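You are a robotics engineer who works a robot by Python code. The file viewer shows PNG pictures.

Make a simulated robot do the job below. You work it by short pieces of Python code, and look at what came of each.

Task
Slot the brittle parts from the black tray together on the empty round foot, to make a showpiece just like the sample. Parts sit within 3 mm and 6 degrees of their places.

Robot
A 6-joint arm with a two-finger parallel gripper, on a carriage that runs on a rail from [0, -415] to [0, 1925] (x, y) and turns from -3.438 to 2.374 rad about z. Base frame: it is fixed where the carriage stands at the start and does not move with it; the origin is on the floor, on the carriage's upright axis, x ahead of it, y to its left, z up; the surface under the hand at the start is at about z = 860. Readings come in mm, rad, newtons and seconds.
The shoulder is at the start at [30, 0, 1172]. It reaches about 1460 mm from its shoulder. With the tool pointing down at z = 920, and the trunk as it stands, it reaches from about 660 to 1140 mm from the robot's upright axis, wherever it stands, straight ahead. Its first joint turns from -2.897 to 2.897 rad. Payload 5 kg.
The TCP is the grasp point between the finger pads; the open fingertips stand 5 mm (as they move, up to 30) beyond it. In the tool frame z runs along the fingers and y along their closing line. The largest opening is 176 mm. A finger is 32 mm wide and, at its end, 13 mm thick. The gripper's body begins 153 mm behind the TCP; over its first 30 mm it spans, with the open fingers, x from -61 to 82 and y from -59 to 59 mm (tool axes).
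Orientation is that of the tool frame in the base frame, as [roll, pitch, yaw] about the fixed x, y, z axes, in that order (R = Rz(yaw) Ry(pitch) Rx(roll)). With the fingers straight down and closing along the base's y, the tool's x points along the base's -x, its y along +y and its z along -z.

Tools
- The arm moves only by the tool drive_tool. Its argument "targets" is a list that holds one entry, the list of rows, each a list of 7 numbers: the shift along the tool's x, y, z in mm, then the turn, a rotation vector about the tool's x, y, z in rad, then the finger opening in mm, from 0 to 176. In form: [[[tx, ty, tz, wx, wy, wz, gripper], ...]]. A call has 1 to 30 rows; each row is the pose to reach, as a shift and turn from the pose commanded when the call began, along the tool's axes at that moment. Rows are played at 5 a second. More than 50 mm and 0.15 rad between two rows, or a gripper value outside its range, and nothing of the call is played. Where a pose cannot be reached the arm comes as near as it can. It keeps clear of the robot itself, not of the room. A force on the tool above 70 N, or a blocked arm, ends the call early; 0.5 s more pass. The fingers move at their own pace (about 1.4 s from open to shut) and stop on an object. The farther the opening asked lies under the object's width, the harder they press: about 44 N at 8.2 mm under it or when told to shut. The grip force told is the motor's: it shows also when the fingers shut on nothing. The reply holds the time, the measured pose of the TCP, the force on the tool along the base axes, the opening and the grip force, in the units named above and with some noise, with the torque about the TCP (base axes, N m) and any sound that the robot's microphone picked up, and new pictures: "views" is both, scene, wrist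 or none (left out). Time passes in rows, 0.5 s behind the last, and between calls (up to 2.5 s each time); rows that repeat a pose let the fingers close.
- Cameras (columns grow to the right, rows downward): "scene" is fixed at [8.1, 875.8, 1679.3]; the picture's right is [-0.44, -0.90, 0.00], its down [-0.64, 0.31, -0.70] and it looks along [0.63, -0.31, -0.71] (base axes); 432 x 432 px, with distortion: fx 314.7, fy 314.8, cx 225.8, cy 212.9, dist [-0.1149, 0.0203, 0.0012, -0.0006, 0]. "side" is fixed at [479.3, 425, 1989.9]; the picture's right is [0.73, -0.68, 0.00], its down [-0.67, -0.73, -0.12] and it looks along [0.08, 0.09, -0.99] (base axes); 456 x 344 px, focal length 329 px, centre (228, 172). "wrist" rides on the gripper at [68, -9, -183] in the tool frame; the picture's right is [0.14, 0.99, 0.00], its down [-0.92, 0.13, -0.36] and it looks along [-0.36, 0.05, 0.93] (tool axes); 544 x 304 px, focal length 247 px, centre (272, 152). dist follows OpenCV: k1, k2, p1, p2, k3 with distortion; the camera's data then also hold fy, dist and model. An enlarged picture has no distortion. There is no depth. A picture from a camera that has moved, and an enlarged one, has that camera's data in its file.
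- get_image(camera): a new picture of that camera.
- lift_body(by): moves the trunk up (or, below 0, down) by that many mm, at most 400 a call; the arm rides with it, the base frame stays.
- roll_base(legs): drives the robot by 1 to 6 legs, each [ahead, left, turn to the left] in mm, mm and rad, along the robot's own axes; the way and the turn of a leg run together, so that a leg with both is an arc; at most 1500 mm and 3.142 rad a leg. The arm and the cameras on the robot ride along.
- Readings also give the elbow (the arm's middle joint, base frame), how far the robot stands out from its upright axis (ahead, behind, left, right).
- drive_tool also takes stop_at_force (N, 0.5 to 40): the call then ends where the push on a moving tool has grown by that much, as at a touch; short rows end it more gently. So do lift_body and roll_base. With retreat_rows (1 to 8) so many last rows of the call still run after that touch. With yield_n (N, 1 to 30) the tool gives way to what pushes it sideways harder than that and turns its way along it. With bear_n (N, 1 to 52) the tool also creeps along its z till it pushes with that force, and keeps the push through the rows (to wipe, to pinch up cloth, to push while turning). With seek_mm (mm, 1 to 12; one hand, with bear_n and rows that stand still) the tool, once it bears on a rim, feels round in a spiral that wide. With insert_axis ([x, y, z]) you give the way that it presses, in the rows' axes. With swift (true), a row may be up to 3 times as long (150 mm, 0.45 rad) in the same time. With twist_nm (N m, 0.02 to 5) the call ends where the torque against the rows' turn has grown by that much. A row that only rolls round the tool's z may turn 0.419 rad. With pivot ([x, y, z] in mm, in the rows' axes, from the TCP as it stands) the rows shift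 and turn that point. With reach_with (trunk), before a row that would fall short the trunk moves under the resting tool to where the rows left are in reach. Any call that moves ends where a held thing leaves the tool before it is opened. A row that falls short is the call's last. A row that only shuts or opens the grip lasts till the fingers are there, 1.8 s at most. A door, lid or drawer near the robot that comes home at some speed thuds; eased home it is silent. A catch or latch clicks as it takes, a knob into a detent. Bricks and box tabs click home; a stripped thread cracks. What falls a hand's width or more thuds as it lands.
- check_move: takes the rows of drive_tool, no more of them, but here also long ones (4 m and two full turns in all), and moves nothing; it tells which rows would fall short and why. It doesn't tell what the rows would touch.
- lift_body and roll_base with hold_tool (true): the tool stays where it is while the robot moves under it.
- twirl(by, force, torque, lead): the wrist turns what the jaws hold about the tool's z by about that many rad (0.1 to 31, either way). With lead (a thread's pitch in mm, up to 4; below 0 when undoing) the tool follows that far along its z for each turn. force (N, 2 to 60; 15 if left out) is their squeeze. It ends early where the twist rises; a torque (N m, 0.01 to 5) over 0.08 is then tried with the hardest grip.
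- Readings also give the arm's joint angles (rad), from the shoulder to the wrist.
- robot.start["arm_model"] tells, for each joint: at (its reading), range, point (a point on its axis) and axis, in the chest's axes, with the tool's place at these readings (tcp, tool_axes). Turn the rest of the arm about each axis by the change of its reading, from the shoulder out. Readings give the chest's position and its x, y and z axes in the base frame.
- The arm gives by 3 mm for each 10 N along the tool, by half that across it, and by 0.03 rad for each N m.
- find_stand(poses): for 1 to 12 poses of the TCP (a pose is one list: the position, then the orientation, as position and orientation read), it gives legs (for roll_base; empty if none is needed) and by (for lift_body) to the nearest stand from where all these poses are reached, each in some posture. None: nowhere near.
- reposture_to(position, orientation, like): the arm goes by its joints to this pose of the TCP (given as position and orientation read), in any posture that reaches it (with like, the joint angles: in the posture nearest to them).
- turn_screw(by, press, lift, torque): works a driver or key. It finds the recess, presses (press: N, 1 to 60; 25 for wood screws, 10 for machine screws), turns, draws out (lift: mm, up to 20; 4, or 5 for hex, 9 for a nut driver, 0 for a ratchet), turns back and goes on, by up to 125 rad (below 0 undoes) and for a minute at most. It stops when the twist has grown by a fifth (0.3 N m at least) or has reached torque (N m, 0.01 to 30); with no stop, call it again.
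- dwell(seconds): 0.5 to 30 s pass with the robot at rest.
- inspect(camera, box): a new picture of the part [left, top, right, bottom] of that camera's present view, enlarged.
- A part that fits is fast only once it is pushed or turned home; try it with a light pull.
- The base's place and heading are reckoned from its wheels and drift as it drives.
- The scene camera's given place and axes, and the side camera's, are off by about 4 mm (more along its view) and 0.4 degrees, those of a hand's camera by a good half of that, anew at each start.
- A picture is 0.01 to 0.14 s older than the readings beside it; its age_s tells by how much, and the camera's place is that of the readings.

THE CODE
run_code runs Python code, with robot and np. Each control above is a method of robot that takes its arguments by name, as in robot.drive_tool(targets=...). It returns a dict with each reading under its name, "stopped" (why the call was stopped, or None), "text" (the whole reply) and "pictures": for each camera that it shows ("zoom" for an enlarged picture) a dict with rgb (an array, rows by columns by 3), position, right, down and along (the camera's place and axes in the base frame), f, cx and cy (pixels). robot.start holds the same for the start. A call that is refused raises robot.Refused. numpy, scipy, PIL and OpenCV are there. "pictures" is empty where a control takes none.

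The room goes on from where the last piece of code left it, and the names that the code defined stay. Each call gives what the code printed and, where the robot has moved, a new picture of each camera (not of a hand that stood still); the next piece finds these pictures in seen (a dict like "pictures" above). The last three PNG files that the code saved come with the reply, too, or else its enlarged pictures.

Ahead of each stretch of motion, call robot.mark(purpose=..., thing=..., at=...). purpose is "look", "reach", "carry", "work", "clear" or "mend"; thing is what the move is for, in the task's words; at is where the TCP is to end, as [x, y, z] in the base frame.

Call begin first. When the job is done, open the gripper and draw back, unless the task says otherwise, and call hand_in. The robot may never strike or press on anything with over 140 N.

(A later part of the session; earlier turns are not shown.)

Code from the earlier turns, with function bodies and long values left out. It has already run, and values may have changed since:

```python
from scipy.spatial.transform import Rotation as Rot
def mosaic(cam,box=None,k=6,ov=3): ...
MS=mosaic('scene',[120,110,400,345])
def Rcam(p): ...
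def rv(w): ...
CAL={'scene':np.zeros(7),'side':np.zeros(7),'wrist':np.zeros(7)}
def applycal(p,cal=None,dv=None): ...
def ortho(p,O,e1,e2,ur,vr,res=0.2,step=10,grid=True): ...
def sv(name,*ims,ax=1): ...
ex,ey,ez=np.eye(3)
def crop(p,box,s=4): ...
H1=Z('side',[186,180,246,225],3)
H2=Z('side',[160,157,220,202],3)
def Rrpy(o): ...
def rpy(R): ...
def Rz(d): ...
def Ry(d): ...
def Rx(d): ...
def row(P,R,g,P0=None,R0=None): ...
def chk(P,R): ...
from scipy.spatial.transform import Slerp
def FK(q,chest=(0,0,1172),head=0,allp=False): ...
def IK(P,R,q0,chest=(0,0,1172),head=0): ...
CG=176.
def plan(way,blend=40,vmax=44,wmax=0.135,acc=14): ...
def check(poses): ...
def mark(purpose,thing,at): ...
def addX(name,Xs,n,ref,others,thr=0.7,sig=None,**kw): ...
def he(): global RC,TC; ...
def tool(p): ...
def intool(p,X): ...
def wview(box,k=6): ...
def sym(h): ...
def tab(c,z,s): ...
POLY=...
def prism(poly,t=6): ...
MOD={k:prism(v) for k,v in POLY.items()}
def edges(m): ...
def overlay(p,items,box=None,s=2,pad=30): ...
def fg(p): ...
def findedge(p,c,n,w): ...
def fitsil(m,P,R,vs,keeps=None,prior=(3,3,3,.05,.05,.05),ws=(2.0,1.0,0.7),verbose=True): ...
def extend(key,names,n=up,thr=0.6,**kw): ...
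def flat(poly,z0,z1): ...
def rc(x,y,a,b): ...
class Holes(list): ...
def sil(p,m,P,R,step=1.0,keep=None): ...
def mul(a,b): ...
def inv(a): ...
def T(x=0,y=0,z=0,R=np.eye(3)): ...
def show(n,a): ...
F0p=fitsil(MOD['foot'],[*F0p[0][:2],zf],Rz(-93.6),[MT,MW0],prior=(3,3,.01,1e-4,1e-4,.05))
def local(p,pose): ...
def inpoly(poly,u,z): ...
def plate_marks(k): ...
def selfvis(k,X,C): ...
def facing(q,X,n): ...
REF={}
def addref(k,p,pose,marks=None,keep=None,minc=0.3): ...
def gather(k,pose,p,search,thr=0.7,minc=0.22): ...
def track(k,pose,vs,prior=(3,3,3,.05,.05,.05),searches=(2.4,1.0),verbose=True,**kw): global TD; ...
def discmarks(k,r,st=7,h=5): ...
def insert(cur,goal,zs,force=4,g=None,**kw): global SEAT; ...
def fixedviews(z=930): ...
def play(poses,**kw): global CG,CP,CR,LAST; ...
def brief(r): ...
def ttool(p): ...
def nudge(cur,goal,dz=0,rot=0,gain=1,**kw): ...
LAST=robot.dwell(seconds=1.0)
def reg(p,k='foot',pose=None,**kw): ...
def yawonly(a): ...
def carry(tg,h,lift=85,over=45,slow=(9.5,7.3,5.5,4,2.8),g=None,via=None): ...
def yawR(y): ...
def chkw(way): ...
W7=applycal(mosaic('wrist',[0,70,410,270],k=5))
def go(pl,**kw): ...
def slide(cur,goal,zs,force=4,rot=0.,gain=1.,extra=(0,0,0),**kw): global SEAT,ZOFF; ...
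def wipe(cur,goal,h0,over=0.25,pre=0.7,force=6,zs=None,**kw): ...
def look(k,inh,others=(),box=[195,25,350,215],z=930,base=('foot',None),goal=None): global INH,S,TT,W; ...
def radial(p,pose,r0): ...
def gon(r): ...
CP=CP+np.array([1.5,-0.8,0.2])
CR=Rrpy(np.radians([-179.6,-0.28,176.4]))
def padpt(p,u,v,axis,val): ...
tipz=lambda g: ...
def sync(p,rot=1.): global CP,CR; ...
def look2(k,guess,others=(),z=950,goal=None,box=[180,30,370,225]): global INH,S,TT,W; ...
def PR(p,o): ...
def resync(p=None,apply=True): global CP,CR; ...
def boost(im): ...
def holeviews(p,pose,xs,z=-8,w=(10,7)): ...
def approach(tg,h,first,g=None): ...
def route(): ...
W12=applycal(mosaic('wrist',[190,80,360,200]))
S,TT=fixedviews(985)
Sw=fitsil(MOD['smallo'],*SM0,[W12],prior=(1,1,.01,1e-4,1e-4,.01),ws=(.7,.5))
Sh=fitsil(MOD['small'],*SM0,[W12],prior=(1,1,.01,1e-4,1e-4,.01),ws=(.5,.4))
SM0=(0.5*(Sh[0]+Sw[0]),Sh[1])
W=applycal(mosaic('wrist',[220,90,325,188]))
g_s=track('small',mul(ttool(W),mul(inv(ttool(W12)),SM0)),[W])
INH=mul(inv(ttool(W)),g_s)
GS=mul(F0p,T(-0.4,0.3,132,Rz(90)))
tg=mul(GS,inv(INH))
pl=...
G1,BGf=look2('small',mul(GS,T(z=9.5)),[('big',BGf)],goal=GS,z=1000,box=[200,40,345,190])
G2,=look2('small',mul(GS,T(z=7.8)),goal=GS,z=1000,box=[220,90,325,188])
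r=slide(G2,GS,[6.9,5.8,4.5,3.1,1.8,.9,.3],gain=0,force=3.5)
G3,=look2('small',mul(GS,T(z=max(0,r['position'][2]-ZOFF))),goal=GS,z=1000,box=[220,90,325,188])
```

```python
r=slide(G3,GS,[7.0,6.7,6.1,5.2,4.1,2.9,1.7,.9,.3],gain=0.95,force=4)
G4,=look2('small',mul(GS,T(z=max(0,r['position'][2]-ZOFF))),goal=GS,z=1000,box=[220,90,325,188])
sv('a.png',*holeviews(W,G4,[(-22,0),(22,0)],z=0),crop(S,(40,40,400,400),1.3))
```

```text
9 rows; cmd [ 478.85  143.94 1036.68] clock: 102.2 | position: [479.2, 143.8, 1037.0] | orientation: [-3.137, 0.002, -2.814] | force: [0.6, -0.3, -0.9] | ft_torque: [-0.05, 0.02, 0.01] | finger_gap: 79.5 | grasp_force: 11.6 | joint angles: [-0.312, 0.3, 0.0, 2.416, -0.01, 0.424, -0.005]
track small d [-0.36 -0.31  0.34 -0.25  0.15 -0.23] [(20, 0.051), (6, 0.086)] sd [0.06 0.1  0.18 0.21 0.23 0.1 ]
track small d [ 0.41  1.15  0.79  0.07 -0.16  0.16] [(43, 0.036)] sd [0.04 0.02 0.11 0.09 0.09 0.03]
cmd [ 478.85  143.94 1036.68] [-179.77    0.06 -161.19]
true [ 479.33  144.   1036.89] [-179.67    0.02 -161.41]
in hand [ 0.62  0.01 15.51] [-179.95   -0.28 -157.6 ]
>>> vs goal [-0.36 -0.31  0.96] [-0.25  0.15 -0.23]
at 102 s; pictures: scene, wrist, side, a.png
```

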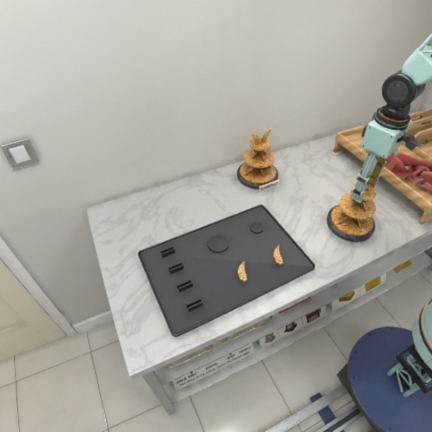

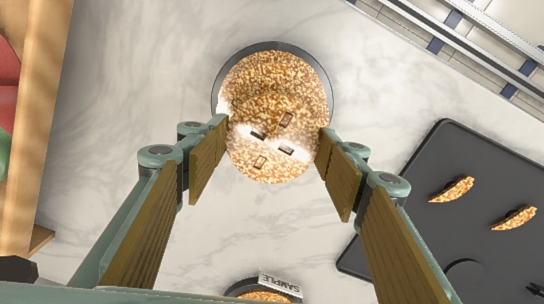

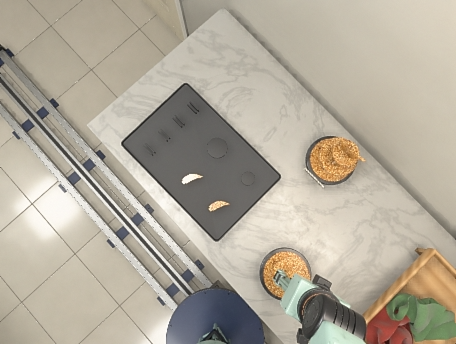

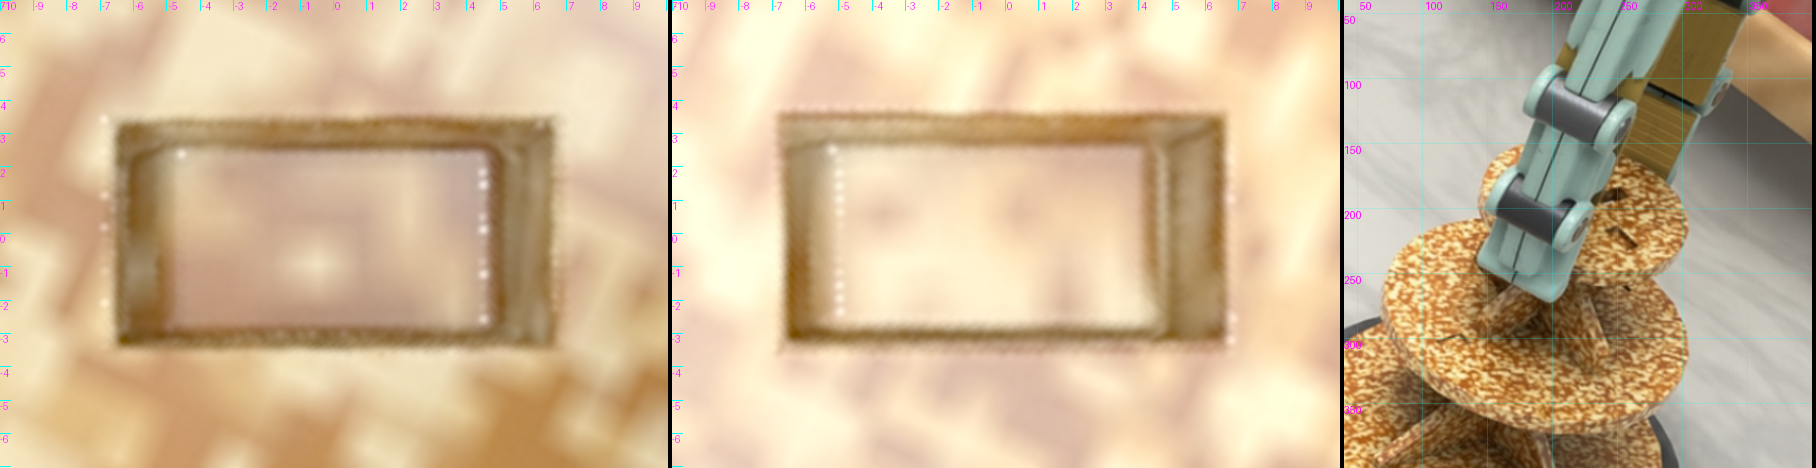

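```python
POLY['H']=np.array(tab(0,0,-1)[::-1]+[(10,0),(14.8,18),(21.8,36),(34.2,56),(10.4,45.8),(-4.4,30),(-10,12),(-10,0)],float);MOD['H']=prism(POLY['H'])
RL=Rz(1.9)@np.array([[0,-1,0],[0,0,-1],[1,0,0]]).T
applycal(H1);applycal(H2)
Ha=fitsil(MOD['H'],[444.8,467,876.2],RL,[H1,MS,W7]);Hb=fitsil(MOD['H'],[440.5,597,876.2],RL,[H2,MS,W7])
def face(p,ps): return ortho(p,ps[0]-ps[1][:,1]*3,ps[1][:,0],ps[1][:,2],(-16,40),(-12,60),.08,5)
sv('a.png',face(H1,Ha),face(H2,Hb));sv('b.png',overlay(MS,[(MOD['H'],*Ha),(MOD['H'],*Hb)],s=3),overlay(W7,[(MOD['H'],*Ha),(MOD['H'],*Hb)],s=1.6))
def hgrip(a0=30.,d=7.5,th=45,be=21.2,camup=True):
    b,t=np.radians([be,th]);a=np.array([np.sin(b),0,np.cos(b)]);c=np.array([np.cos(b),0,-np.sin(b)]);n=np.array([0,-1.,0])
    z=-(n*np.cos(t)+a*np.sin(t));x=-a*np.cos(t)+n*np.sin(t)
    c0=(np.array([-4.4,0,30])@c+np.array([18.3,0,27])@c)/2
    P=a*a0-n*d+c*c0+x*16-z*26.2
    if not camup: x=-x
    return P,np.c_[x,np.cross(z,x),z]
print('width',(np.array([18.3,27])-[-4.4,30])@[np.cos(np.radians(21.2)),-np.sin(np.radians(21.2))])
GH1=mul(GS,T(0,13.5,0,Rz(90)));GH2=mul(GS,T(0,-13.5,0,Rz(-90)))
qn=np.array(r['joint angles'])
def iks(ps,chest=(0,0,1172)):
    out=[];az=np.arctan2(ps[0][1]-chest[1],ps[0][0])
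    for q4 in(-1,0,1):
        for q6 in(-2.5,0,2.5):
            q,e=IK(*ps,[-az,.6,0,1.9,q4,.8,q6],chest);q=(q+np.pi)%(2*np.pi)-np.pi
            if e<1e-3 and not any(np.allclose(q,o,atol=.02) for o in out): out.append(q)
    return np.array(out).round(2)
for cu in(True,False):
  for th in(45,55):
    g=hgrip(th=th,camup=cu);print(cu,th)
    print(' pick a',iks(mul(Ha,g)));print(' put +y',iks(mul(GH1,g)))
    print(' pick b',iks(mul(Hb,g),(0,520,1172)));print(' put -y',iks(mul(GH2,g),(0,520,1172)))
```

```text
fit [444.57 467.5  875.33] [-89.8    2.05 -87.81] dil [-0.02 -0.08 -0.04] [(253, 0.127), (111, 0.12), (137, 0.14)] sd [0.02 0.08 0.02 0.17 0.03 0.19]
fit [440.33 597.08 874.98] [-88.92   0.66 -87.95] dil [ 0.02 -0.22 -0.16] [(140, 0.203), (122, 0.188), (147, 0.085)] sd [0.02 0.05 0.02 0.16 0.05 0.3 ]
width 22.248623997838408
True 45
 pick a [[-0.51  0.9   0.    1.82 -2.48 -1.1  -2.83]
 [-0.51  0.9   0.    1.82  0.66  1.1   0.31]]
 put +y [[-0.32  0.7   0.    1.85  0.03  1.44 -2.62]]
 pick b [[ 0.02  0.82  0.    2.07 -2.87 -1.01 -3.07]
 [ 0.02  0.82  0.    2.07  0.27  1.01  0.07]]
 put -y [[ 1.19  0.49  0.    2.41  1.45  0.85 -2.32]
 [ 1.19  0.49  0.    2.41 -1.69 -0.85  0.82]]
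True 55
 pick a [[-0.47  0.98  0.    1.74 -2.46 -1.28 -2.86]
 [-0.47  0.98  0.    1.74  0.68  1.28  0.28]]
 put +y [[-0.36  0.61  0.    1.92 -0.03  1.3  -2.58]
 [-0.36  0.61  0.    1.92  3.11 -1.31  0.57]]
 pick b [[ 0.04  0.91  0.    1.97 -2.87 -1.2  -3.08]
 [ 0.04  0.91  0.    1.97  0.27  1.2   0.06]]
 put -y [[ 1.13  0.45  0.    2.32  1.18  0.77 -1.99]
 [ 1.13  0.45  0.    2.31 -1.96 -0.77  1.15]]
False 45
 pick a [[-0.51  0.9   0.    1.82  0.66  1.1  -2.83]
 [-0.51  0.9   0.    1.82 -2.48 -1.1   0.31]]
 put +y [[-0.32  0.7   0.    1.85  0.03  1.44  0.52]]
 pick b [[ 0.02  0.82  0.    2.07  0.27  1.01 -3.07]
 [ 0.02  0.82  0.    2.07 -2.87 -1.01  0.07]]
 put -y [[ 1.19  0.49  0.    2.41 -1.69 -0.85 -2.32]
 [ 1.19  0.49  0.    2.41  1.45  0.85  0.82]]
False 55
 pick a [[-0.47  0.98  0.    1.74  0.68  1.28 -2.86]
 [-0.47  0.98  0.    1.74 -2.46 -1.28  0.28]]
 put +y [[-0.36  0.61  0.    1.92 -0.03  1.3   0.57]]
 pick b [[ 0.04  0.91  0.    1.97  0.27  1.2  -3.08]
 [ 0.04  0.91  0.    1.97 -2.87 -1.2   0.06]]
 put -y [[ 1.13  0.45  0.    2.31 -1.96 -0.77 -1.99]
 [ 1.13  0.45  0.    2.32  1.18  0.77  1.15]]
at 102 s; pictures: a.png, b.png
```

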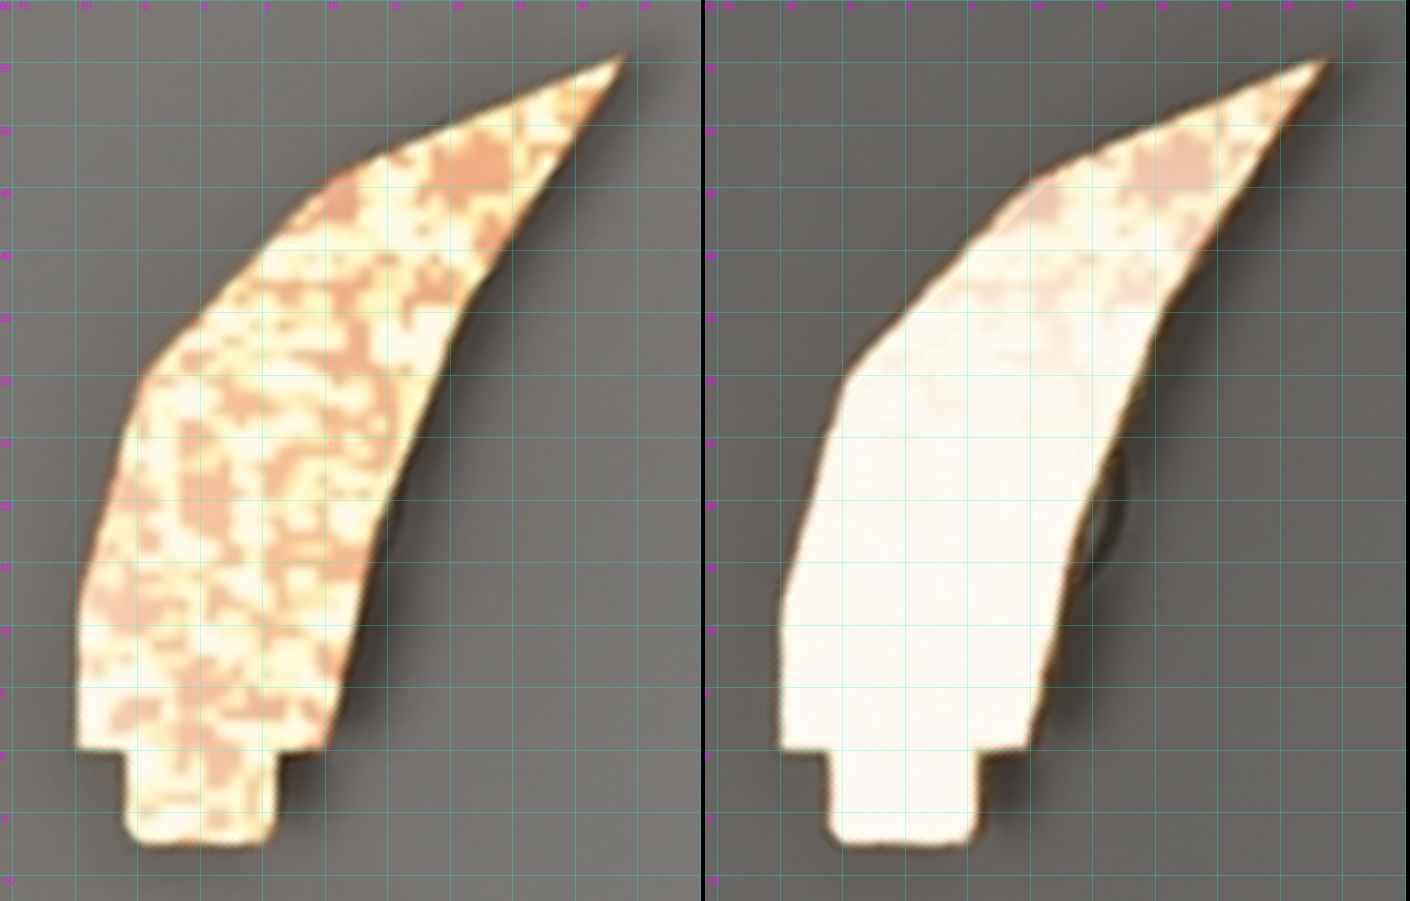

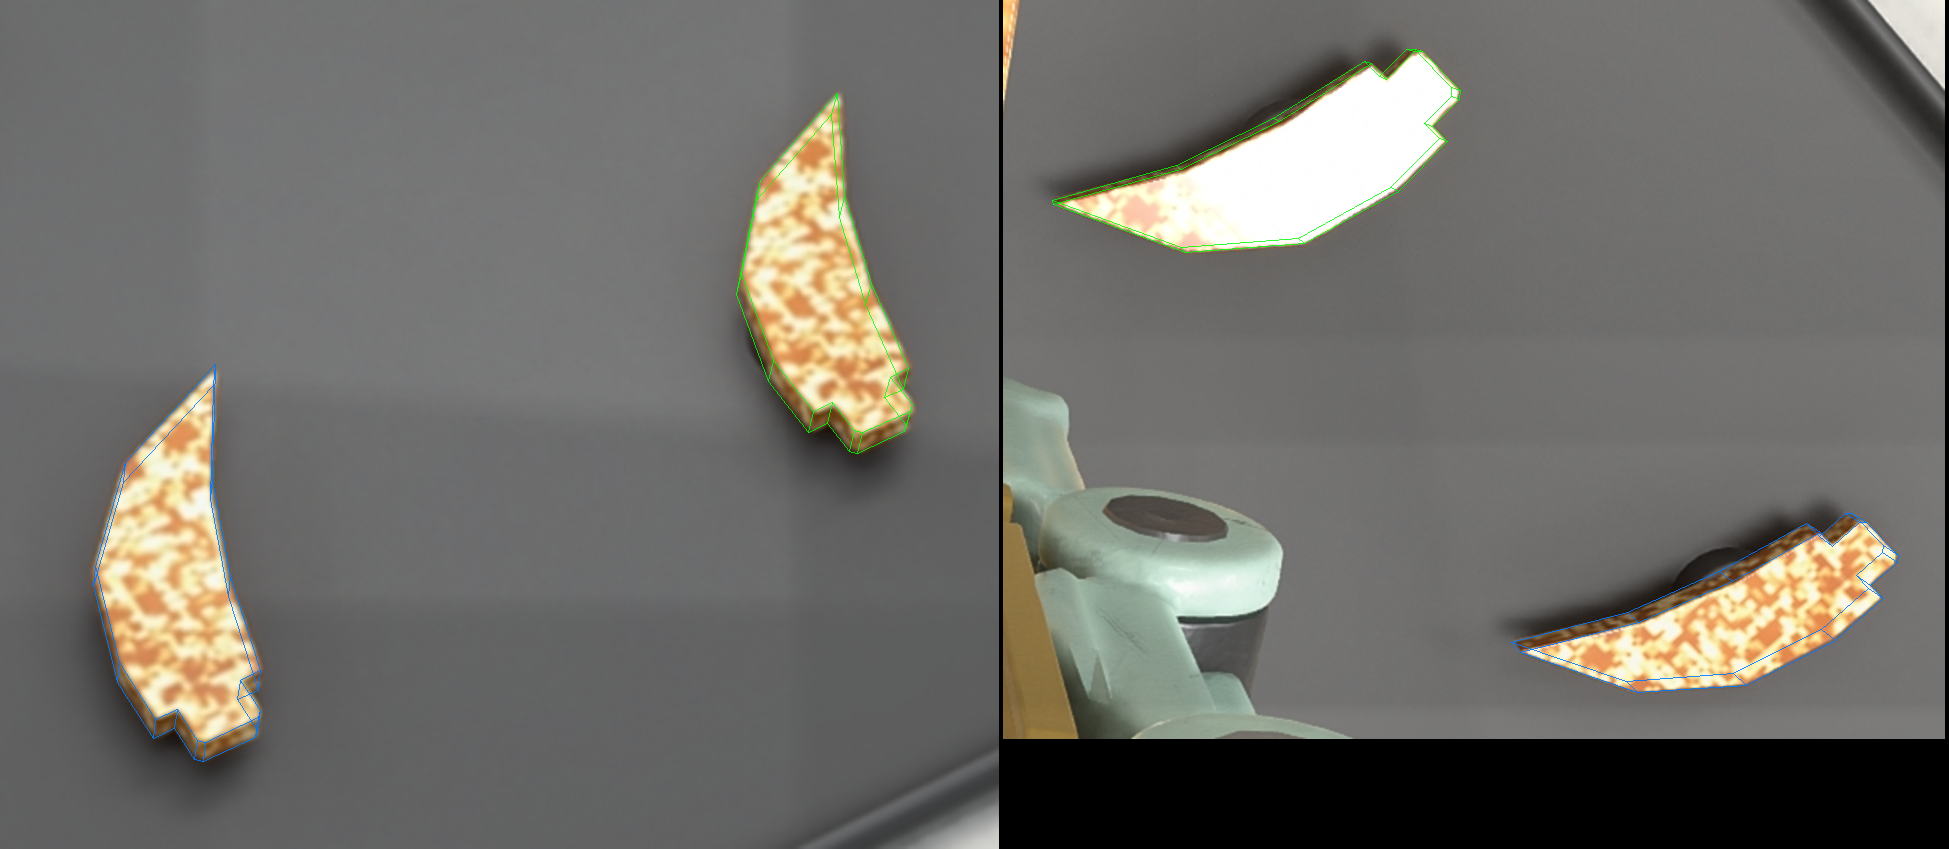

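```python
POLY['H']=np.array(tab(0,0,-1)[::-1]+[(10,0),(14.4,18),(21.2,36),(34,56),(10,46),(-4.7,30),(-10,12),(-10,0)],float);MOD['H']=prism(POLY['H'])
Ha=fitsil(MOD['H'],[444.6,467.5,875.7],RL,[H1,MS],prior=(3,.3,3,.001,.05,.001));Hb=fitsil(MOD['H'],[440.3,597.1,875.7],RL,[H2,MS],prior=(3,.3,3,.001,.05,.001))
r=play([(CP-ez*.5,CR,CG),(CP-ez*.9,CR,CG)],stop_at_force=4)
gH=hgrip(a0=30,d=7,be=20.7);gA=mul(Ha,gH);show('grip',gA)
pre=mul(gA,T(z=-20))
def route():
    pl=plan([(CP+[0,0,32],CR,95),(CP+[8,85,36],Slerp([0,1],Rot.from_matrix([CR,gA[1]]))(.25).as_matrix(),95),(*mul(gA,T(z=-60)),36),(*pre,36)],blend=[12,40,22],acc=9)
    return pl
print(np.array([[*p[0],p[2]] for p in route()]).round(0))
assert 'every' in check(route()),check(route())
mark('clear','small disc',CP+[0,0,32])
r=play([(CP,CR,95)])
mark('reach','first horn on the black tray',gA[0])
r=go(route())
W13=applycal(mosaic('wrist',[215,80,335,185]));S13=applycal(mosaic('scene',[242,219,314,291]));S,TT=fixedviews(1000)
Hw=fitsil(MOD['H'],*Ha,[W13],prior=(2,2,2,.003,.003,.003),ws=(3,1.5,.7));show('horn in tool',mul(inv(ttool(W13)),Hw));show('planned',mul(inv(pre),Ha))
SMf=track('small',GS,[S,TT],prior=(3,3,.15,.05,.05,.05));show('small',mul(inv(F0p),SMf))
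sv('a.png',crop(S,(30,30,400,400),1.5),overlay(W13,[(MOD['H'],*Hw)],s=1.5,pad=130),crop(S13,(80,60,400,340),2))
```

```text
fit [444.52 467.41 875.68] [-89.98   0.06 -88.11] dil [-0.06 -0.11] [(220, 0.091), (124, 0.185)] sd [0.02 0.07 0.03 0.05 0.03 0.06]
fit [440.27 597.06 875.38] [-90.05   0.01 -88.3 ] dil [ 0.01 -0.07] [(139, 0.117), (137, 0.113)] sd [0.02 0.07 0.03 0.05 0.04 0.06]
2 rows; cmd [ 478.85  143.94 1036.3 ] clock: 103.3 | position: [477.2, 144.9, 1036.3] | orientation: [-3.138, 0.003, -2.813] | force: [0.7, -0.7, -0.1] | ft_torque: [0.02, 0.01, -0.03] | finger_gap: 79.5 | grasp_force: 11.5 | joint angles: [-0.312, 0.3, 0.0, 2.417, -0.009, 0.421, -0.005] | stopped in row 2: the force on the tool changed by as much as was asked; the commanded pose now lies on the row's line, as far along as the tool got
grip [480.89 458.77 898.52] [179.92 -45.   161.24]
[[ 479.  144. 1042.   79.]
 [ 479.  144. 1056.   88.]
 [ 480.  154. 1069.   95.]
 [ 483.  184. 1070.   95.]
 [ 486.  221. 1068.   95.]
 [ 491.  257. 1055.   87.]
 [ 497.  291. 1035.   78.]
 [ 502.  325. 1014.   69.]
 [ 507.  358.  994.   60.]
 [ 513.  392.  973.   50.]
 [ 518.  424.  954.   42.]
 [ 516.  444.  938.   36.]
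 [ 505.  450.  924.   36.]
 [ 497.  453.  916.   36.]
 [ 494.  454.  913.   36.]]
1 rows; cmd [ 478.85  143.94 1036.3 ] clock: 104.1 | position: [477.2, 144.9, 1036.3] | orientation: [-3.138, 0.003, -2.813] | force: [1.4, -0.2, 1.3] | mean force: [0.21, -0.31, -0.17] | ft_torque: [0.01, -0.03, 0.01] | finger_gap: 95.5 | grasp_force: 0.0 | joint angles: [-0.312, 0.3, 0.0, 2.417, -0.009, 0.421, -0.005]
15 rows; cmd [494.27 454.2  912.66] clock: 107.6 | position: [494.3, 455.4, 913.4] | orientation: [3.14, -0.783, 2.815] | force: [-0.1, -0.5, -0.7] | ft_torque: [0.03, 0.06, -0.06] | finger_gap: 35.7 | grasp_force: 0.1 | joint angles: [-0.506, 0.887, 0.0, 1.785, 0.614, 1.14, 0.375]
fit [445.74 468.73 874.66] [-89.85  -0.02 -88.05] dil [-0.06] [(170, 0.062)] sd [0.11 0.47 0.24 0.15 0.04 0.15]
horn in tool [ 8.39 -5.03 63.39] [ 133.2    14.47 -104.93]
planned [10.16 -3.57 62.46] [ 133.09   14.47 -104.96]
track small d [-1.19 -0.71 -0.05  0.02  0.04 -0.18] [(53, 0.049), 0] sd [0.12 0.16 0.15 0.08 0.1  0.06]
small [  0.31  -0.89 131.95] [ 0.02  0.04 89.82]
at 108 s; pictures: scene, wrist, side, a.png
```

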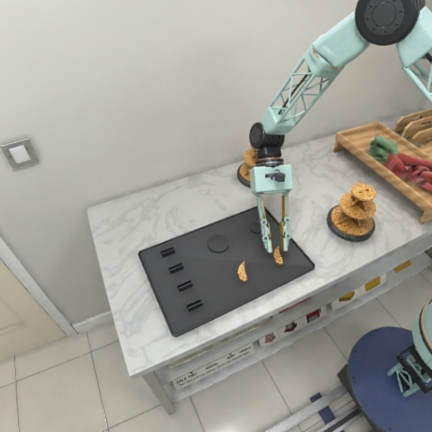

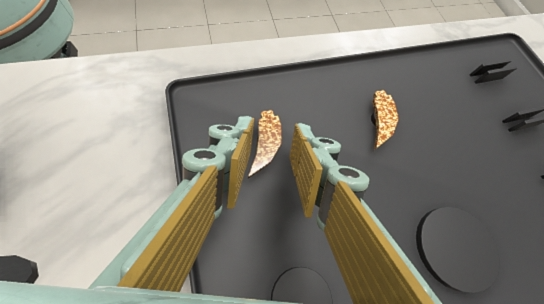

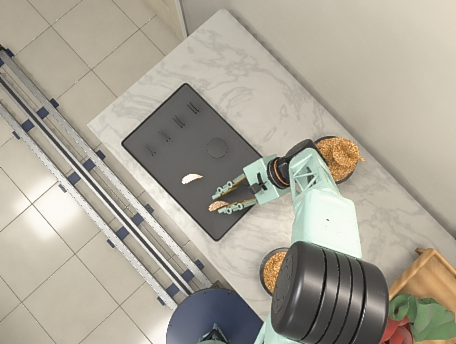

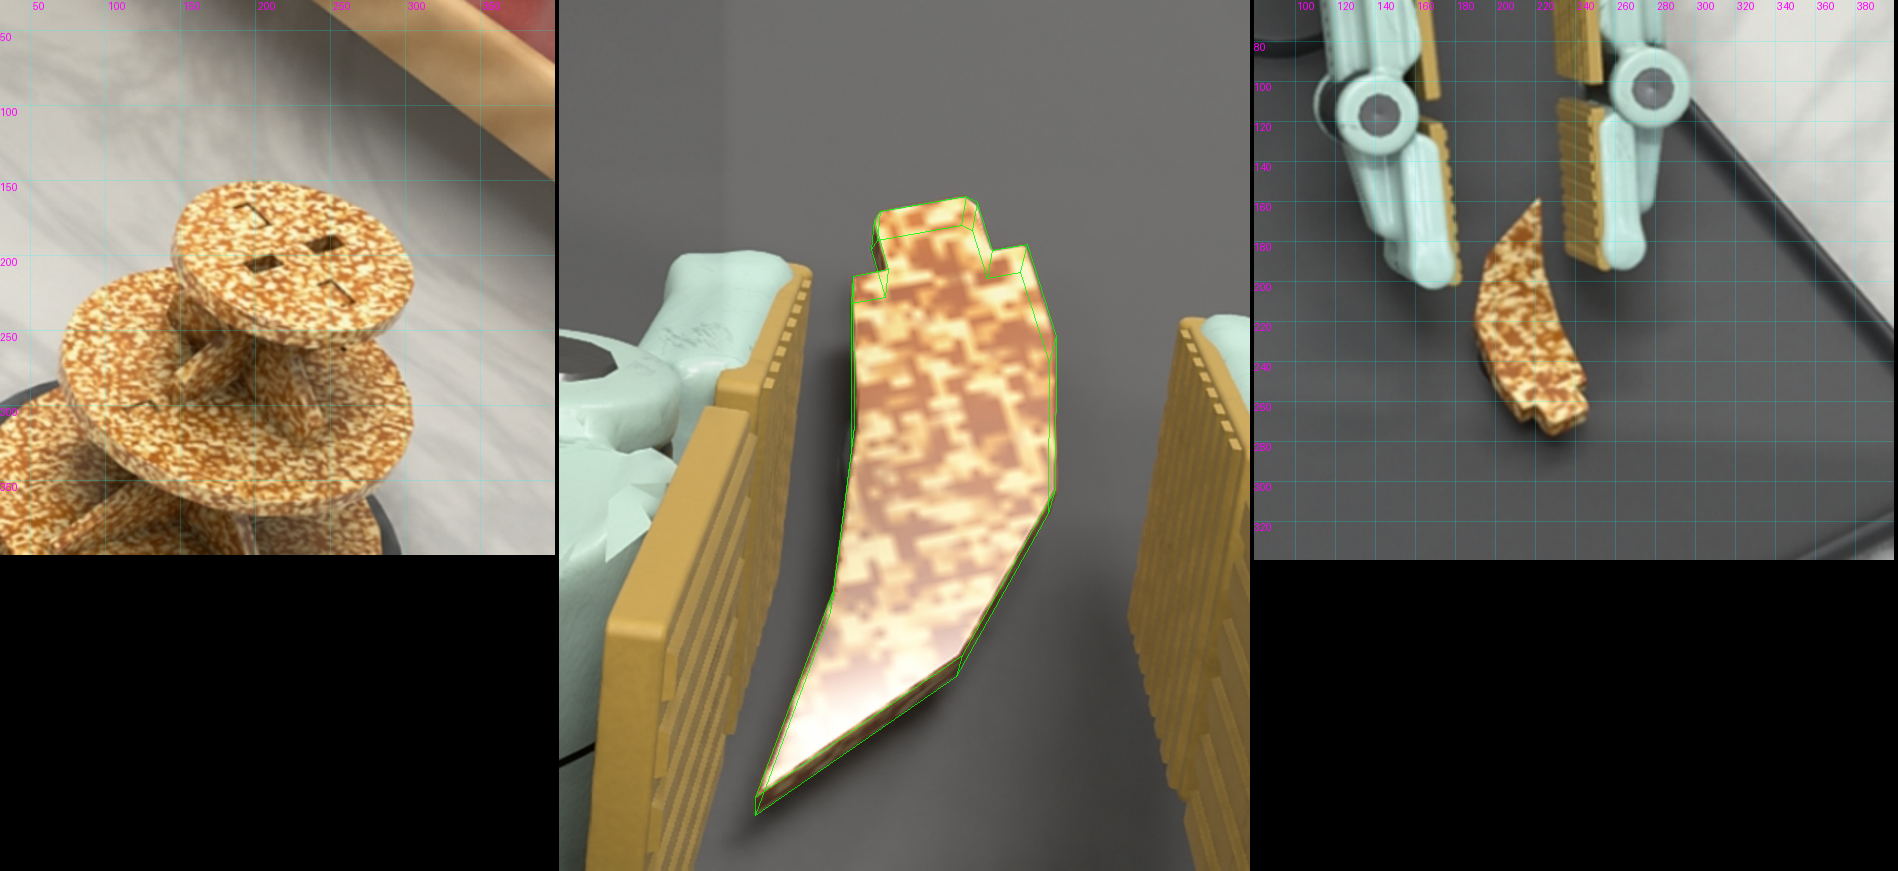

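```python
def regpose(p,est,pose):
    D=mul(pose,inv(est));R=D[1]@Rcam(p);P=D[0]+D[1]@p['position'];c=CAL['wrist']
    p['dv']=np.r_[p['R0'].T@(P-p['P0'])-c[:3],Rot.from_matrix(p['R0'].T@R).as_rotvec()-c[3:6]];return applycal(p)
regpose(W13,Hw,Ha)
def horn_marks():
    out=[]
    for u in np.arange(-10,35,2.5):
        for z in np.arange(-7,56,2.5):
            d=inpoly(POLY['H'],u,z)
            if d>=3.3: out.append((np.array([u,-3,z]),np.array([0,-1.,0]),max(3.05,min(d*.85,5))))
    return out
REF['H']=[];print(addref('H',W13,Ha,horn_marks()))
cur=ttool(W13);show('true',cur);show('cmd',(CP,CR))
tgt=CP+gA[0]-cur[0]
r=go(plan([(tgt,CR,31)],vmax=8,acc=4))
W=applycal(mosaic('wrist',[225,85,316,185]));h_=track('H',mul(ttool(W),inv(gH)),[W],prior=(2,2,2,.003,.003,.003),searches=(3,1));show('tool vs plan (horn frame)',(mul(inv(h_),ttool(W))[0]-gH[0],np.eye(3)))
S14=applycal(mosaic('scene',[242,219,314,291]))
sv('a.png',overlay(W,[(MOD['H'],*h_)],s=1.5,pad=130),crop(S14,(80,60,400,340),2.5))
```

```text
105
true [494.25 455.79 914.48] [179.95 -45.11 161.25]
cmd [494.27 454.2  912.66] [179.92 -45.   161.24]
5 rows; cmd [480.91 457.19 896.71] clock: 108.8 | position: [481.5, 456.6, 896.5] | orientation: [3.138, -0.783, 2.815] | force: [-0.1, 0.4, -0.6] | ft_torque: [-0.02, 0.0, 0.04] | finger_gap: 31.3 | grasp_force: 0.2 | joint angles: [-0.515, 0.899, 0.0, 1.812, 0.632, 1.108, 0.354]
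track H d [-1.81  0.26 -0.13  0.03 -0.01  0.01] [(101, 0.025)] sd [0.06 0.21 0.12 0.14 0.04 0.15]
tool vs plan (horn frame) [ 1.81 -0.24  0.15] [0. 0. 0.]
at 109 s; pictures: scene, wrist, side, a.png
```

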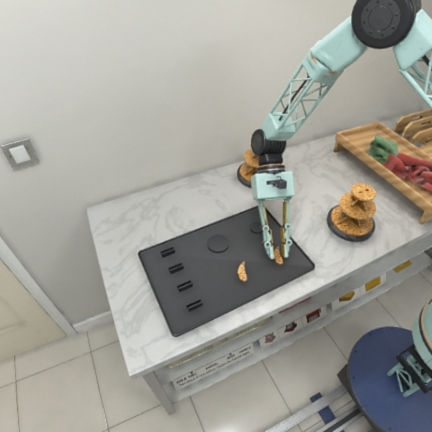

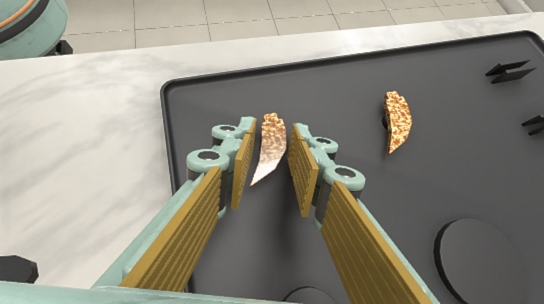

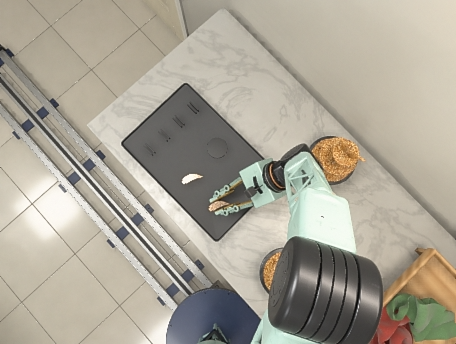

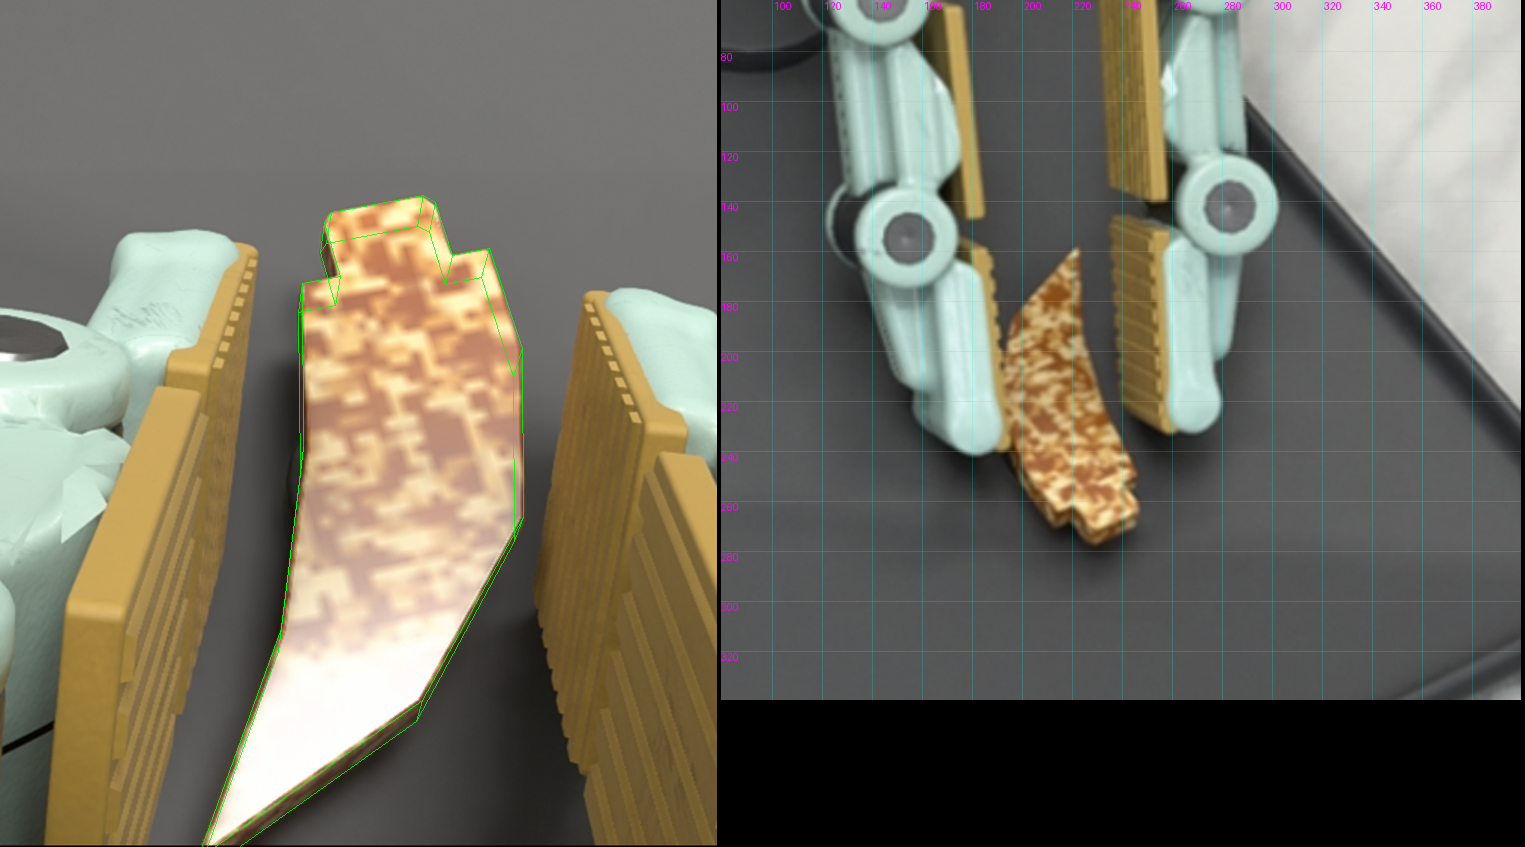

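```python
b=CP+np.array([-0.3,1.2,-0.3])
r=play([(b,CR,31),(b,CR,31),(b,CR,18.0)])
W14=applycal(mosaic('wrist',[225,85,316,185]));S14=applycal(mosaic('scene',[242,219,314,291]));T14=applycal(mosaic('side',[180,178,256,235]))
h_=track('H',mul(ttool(W14),inv(gH)),[W14],searches=(3,1));INH=mul(inv(ttool(W14)),h_);show('horn vs planned in hand',mul(gH,INH))
hf=track('H',Ha,[S14,T14]);show('horn moved',mul(inv(Ha),hf))
sv('a.png',overlay(W14,[(MOD['H'],*h_)],s=1.5,pad=130),crop(S14,(80,60,400,340),2.5))
```

```text
3 rows; cmd [480.61 458.39 896.41] clock: 110.0 | position: [479.8, 458.4, 896.4] | orientation: [3.138, -0.783, 2.815] | force: [1.2, -0.6, 1.2] | mean force: [-0.26, 0.3, -0.25] | ft_torque: [0.0, 0.05, -0.02] | finger_gap: 22.5 | grasp_force: 17.6 | joint angles: [-0.517, 0.901, 0.0, 1.813, 0.634, 1.105, 0.353]
track H d [-0.9   0.3  -0.43 -1.02  1.71 -0.11] [(101, 0.035)] sd [0.1  0.34 0.2  0.26 0.04 0.3 ]
horn vs planned in hand [-0.9   0.3  -0.43] [-1.02  1.71 -0.11]
track H d [ 0.58 -0.1  -0.48 -0.63  1.81 -0.69] [(83, 0.05), (102, 0.116)] sd [0.03 0.06 0.02 0.22 0.05 0.41]
horn moved [ 0.58 -0.1  -0.48] [-0.63  1.81 -0.69]
at 110 s; pictures: scene, wrist, side, a.png
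```

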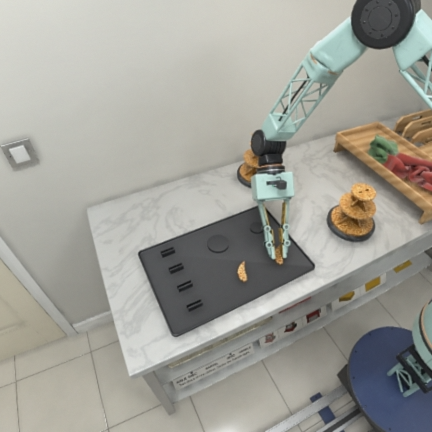

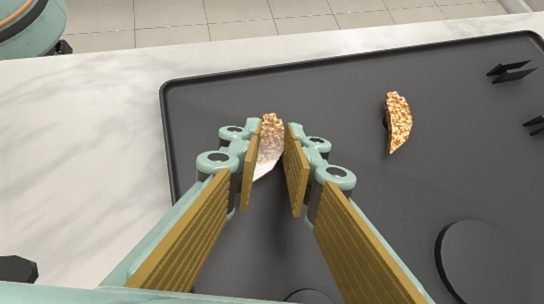

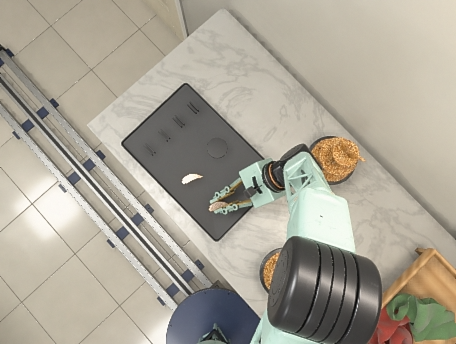

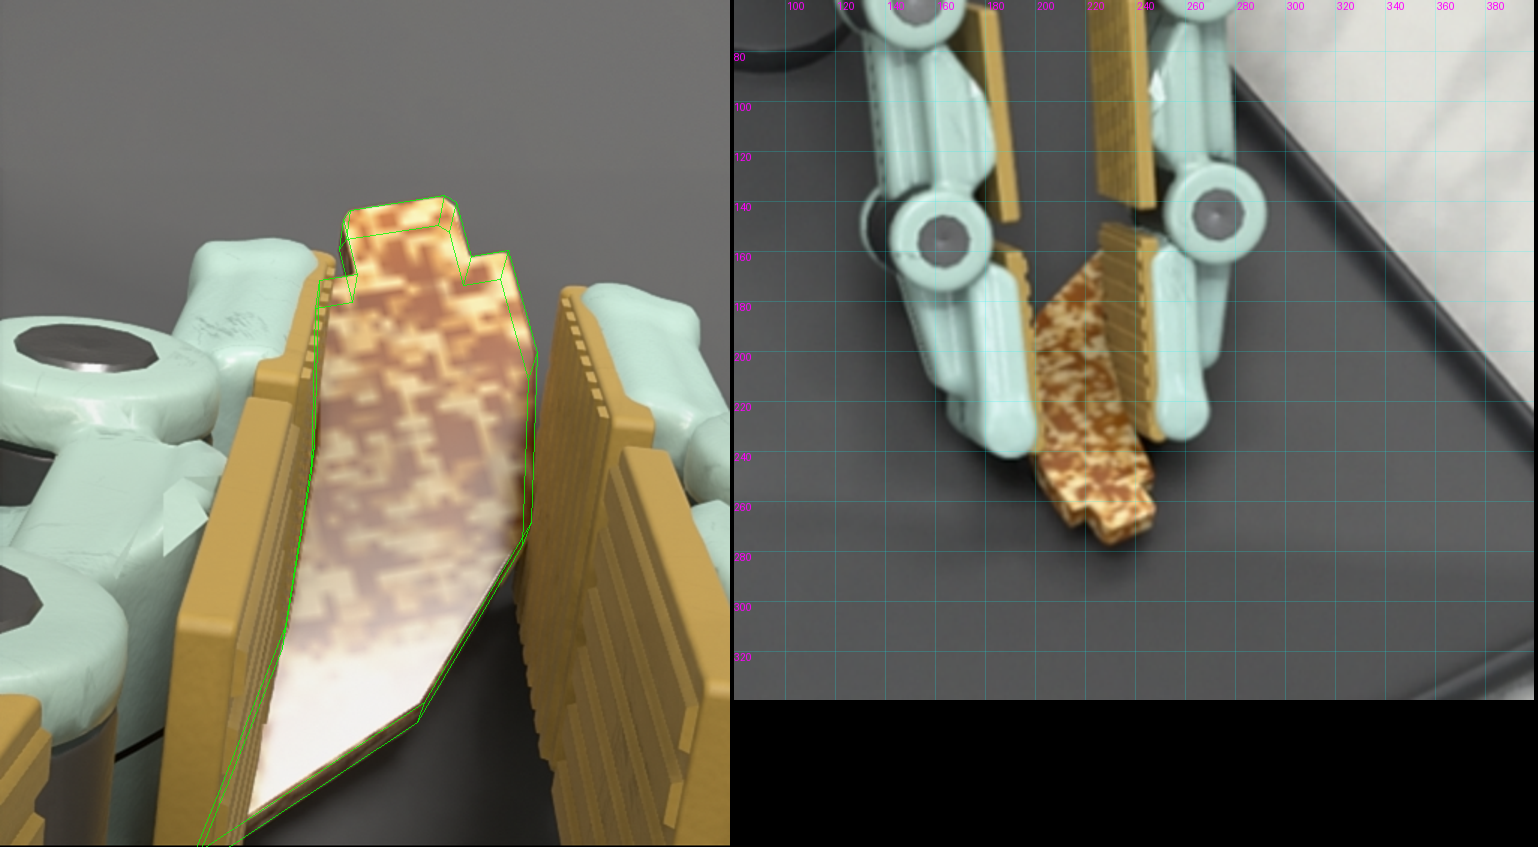

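```python
SMf=yawonly(SMf)
GH1=mul(SMf,T(0,13.5,0,Rz(90)));tg=mul(GH1,inv(INH));show('seat',tg)
def hornroute(tg,qg,chest=(0,0,1172),head=0,h=13,side=(15,70)):
    q0,_=IK(CP+ez*22,CR,LAST['joint angles'],chest,head);q1,e=IK(tg[0]+ez*32,tg[1],qg,chest,head);print(q0.round(2),q1.round(2),e)
    c=[CP+ez*22,CP+[10,0,120],tg[0]+[side[0],side[1],85],tg[0]+ez*32];way=[(c[0],CR,CG)]
    for t in np.linspace(0,1,9)[1:]:
        P=(1-t)**3*c[0]+3*t*(1-t)**2*c[1]+3*t*t*(1-t)*c[2]+t**3*c[3];R=FK(q0+(q1-q0)*t,chest,head)[1];U,_,V=np.linalg.svd(R)
        way.append((P,U@V if t<1 else tg[1],CG))
    return plan(way+[(tg[0]+ez*h,tg[1],CG)],blend=[8]+[30]*7+[8],acc=12,wmax=0.146)
pl=hornroute(tg,[-.32,.7,0,1.85,.03,1.44,-2.62]);print(len(pl),check(pl));print(np.array([mul(p[:2],INH)[0] for p in pl]).round(0))
assert len(pl)<=30
mark('carry','first horn into the top disc',tg[0])
r=go(pl)
def lookH(goal,box=[205,60,345,200]):
    global W,S,TT,INH,SMf
    W=applycal(mosaic('wrist',box));S,TT=fixedviews(1020)
    SMf=track('small',SMf,[S,TT],prior=(3,3,.1,.003,.003,.03));show('small',mul(inv(F0p),SMf));reg(W,'small',SMf)
    ps=track('H',mul(ttool(W),INH),[W,S,TT]);INH=mul(inv(ttool(W)),ps);show('in hand vs plan',mul(gH,INH));show('cmd',(CP,CR));show('true',ttool(W))
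    G=mul(SMf,goal);e=mul(inv(G),ps);show('>>> vs goal',e);print('tab end',mul(e,T(z=-7.5))[0].round(2));return ps,G
L1=T(0,13.5,0,Rz(90));L2=T(0,-13.5,0,Rz(-90))
K1,GH1=lookH(L1)
it=[(MOD['H'],*K1),(MOD['small'],*SMf)]
sv('a.png',overlay(W,it,s=1.5,pad=60),overlay(S,it,s=4),overlay(TT,it,s=3))
```

```text
seat [ 503.16  164.95 1056.78] [153.63  42.93 -21.94]
[-0.52  0.87  0.    1.81  0.63  1.13  0.37] [-0.31  0.66  0.    1.84  0.04  1.5  -2.66] 4.284569805484951e-13
26 every row is in reach
[[ 444.  468.  882.]
 [ 444.  467.  897.]
 [ 445.  463.  907.]
 [ 446.  457.  920.]
 [ 448.  450.  933.]
 [ 450.  440.  946.]
 [ 453.  428.  959.]
 [ 455.  415.  972.]
 [ 458.  400.  984.]
 [ 461.  384.  996.]
 [ 464.  367. 1007.]
 [ 467.  349. 1017.]
 [ 470.  331. 1028.]
 [ 472.  313. 1036.]
 [ 475.  294. 1044.]
 [ 477.  275. 1051.]
 [ 479.  257. 1056.]
 [ 481.  239. 1061.]
 [ 482.  222. 1064.]
 [ 482.  206. 1064.]
 [ 482.  191. 1064.]
 [ 481.  178. 1061.]
 [ 480.  166. 1056.]
 [ 479.  158. 1053.]
 [ 479.  157. 1039.]
 [ 479.  157. 1033.]]
26 rows; cmd [ 503.16  164.95 1069.78] clock: 115.8 | position: [503.7, 165.1, 1069.7] | orientation: [2.682, 0.75, -0.38] | force: [0.0, -0.7, -0.2] | ft_torque: [0.02, -0.01, -0.01] | finger_gap: 22.5 | grasp_force: 17.2 | joint angles: [-0.307, 0.684, 0.0, 1.848, 0.044, 1.464, -2.663]
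track small d [ 0.09 -0.01 -0.05  0.03 -0.01  0.04] [(43, 0.043), (34, 0.033)] sd [0.02 0.03 0.04 0.07 0.1  0.04]
small [  0.32  -0.79 131.91] [ 0.03 -0.   89.86]
track small d [ 1.11  0.65 -1.46  0.19 -0.27 -0.08] [(43, 0.024)] sd [0.14 0.05 0.08 0.05 0.05 0.04]
track H d [-0.18  0.86 -0.55 -0.66 -0.1   0.3 ] [(88, 0.042), 0, 0] sd [0.11 0.4  0.23 0.31 0.05 0.33]
in hand vs plan [-1.1   1.15 -0.99] [-1.67  1.62  0.2 ]
cmd [ 503.16  164.95 1069.78] [153.63  42.93 -21.94]
true [ 502.71  165.1  1069.28] [153.45  43.04 -21.86]
>>> vs goal [-0.19  1.46 12.06] [-0.51  0.01  0.47]
tab end [-0.19  1.39  4.56]
at 116 s; pictures: scene, wrist, side, a.png
```

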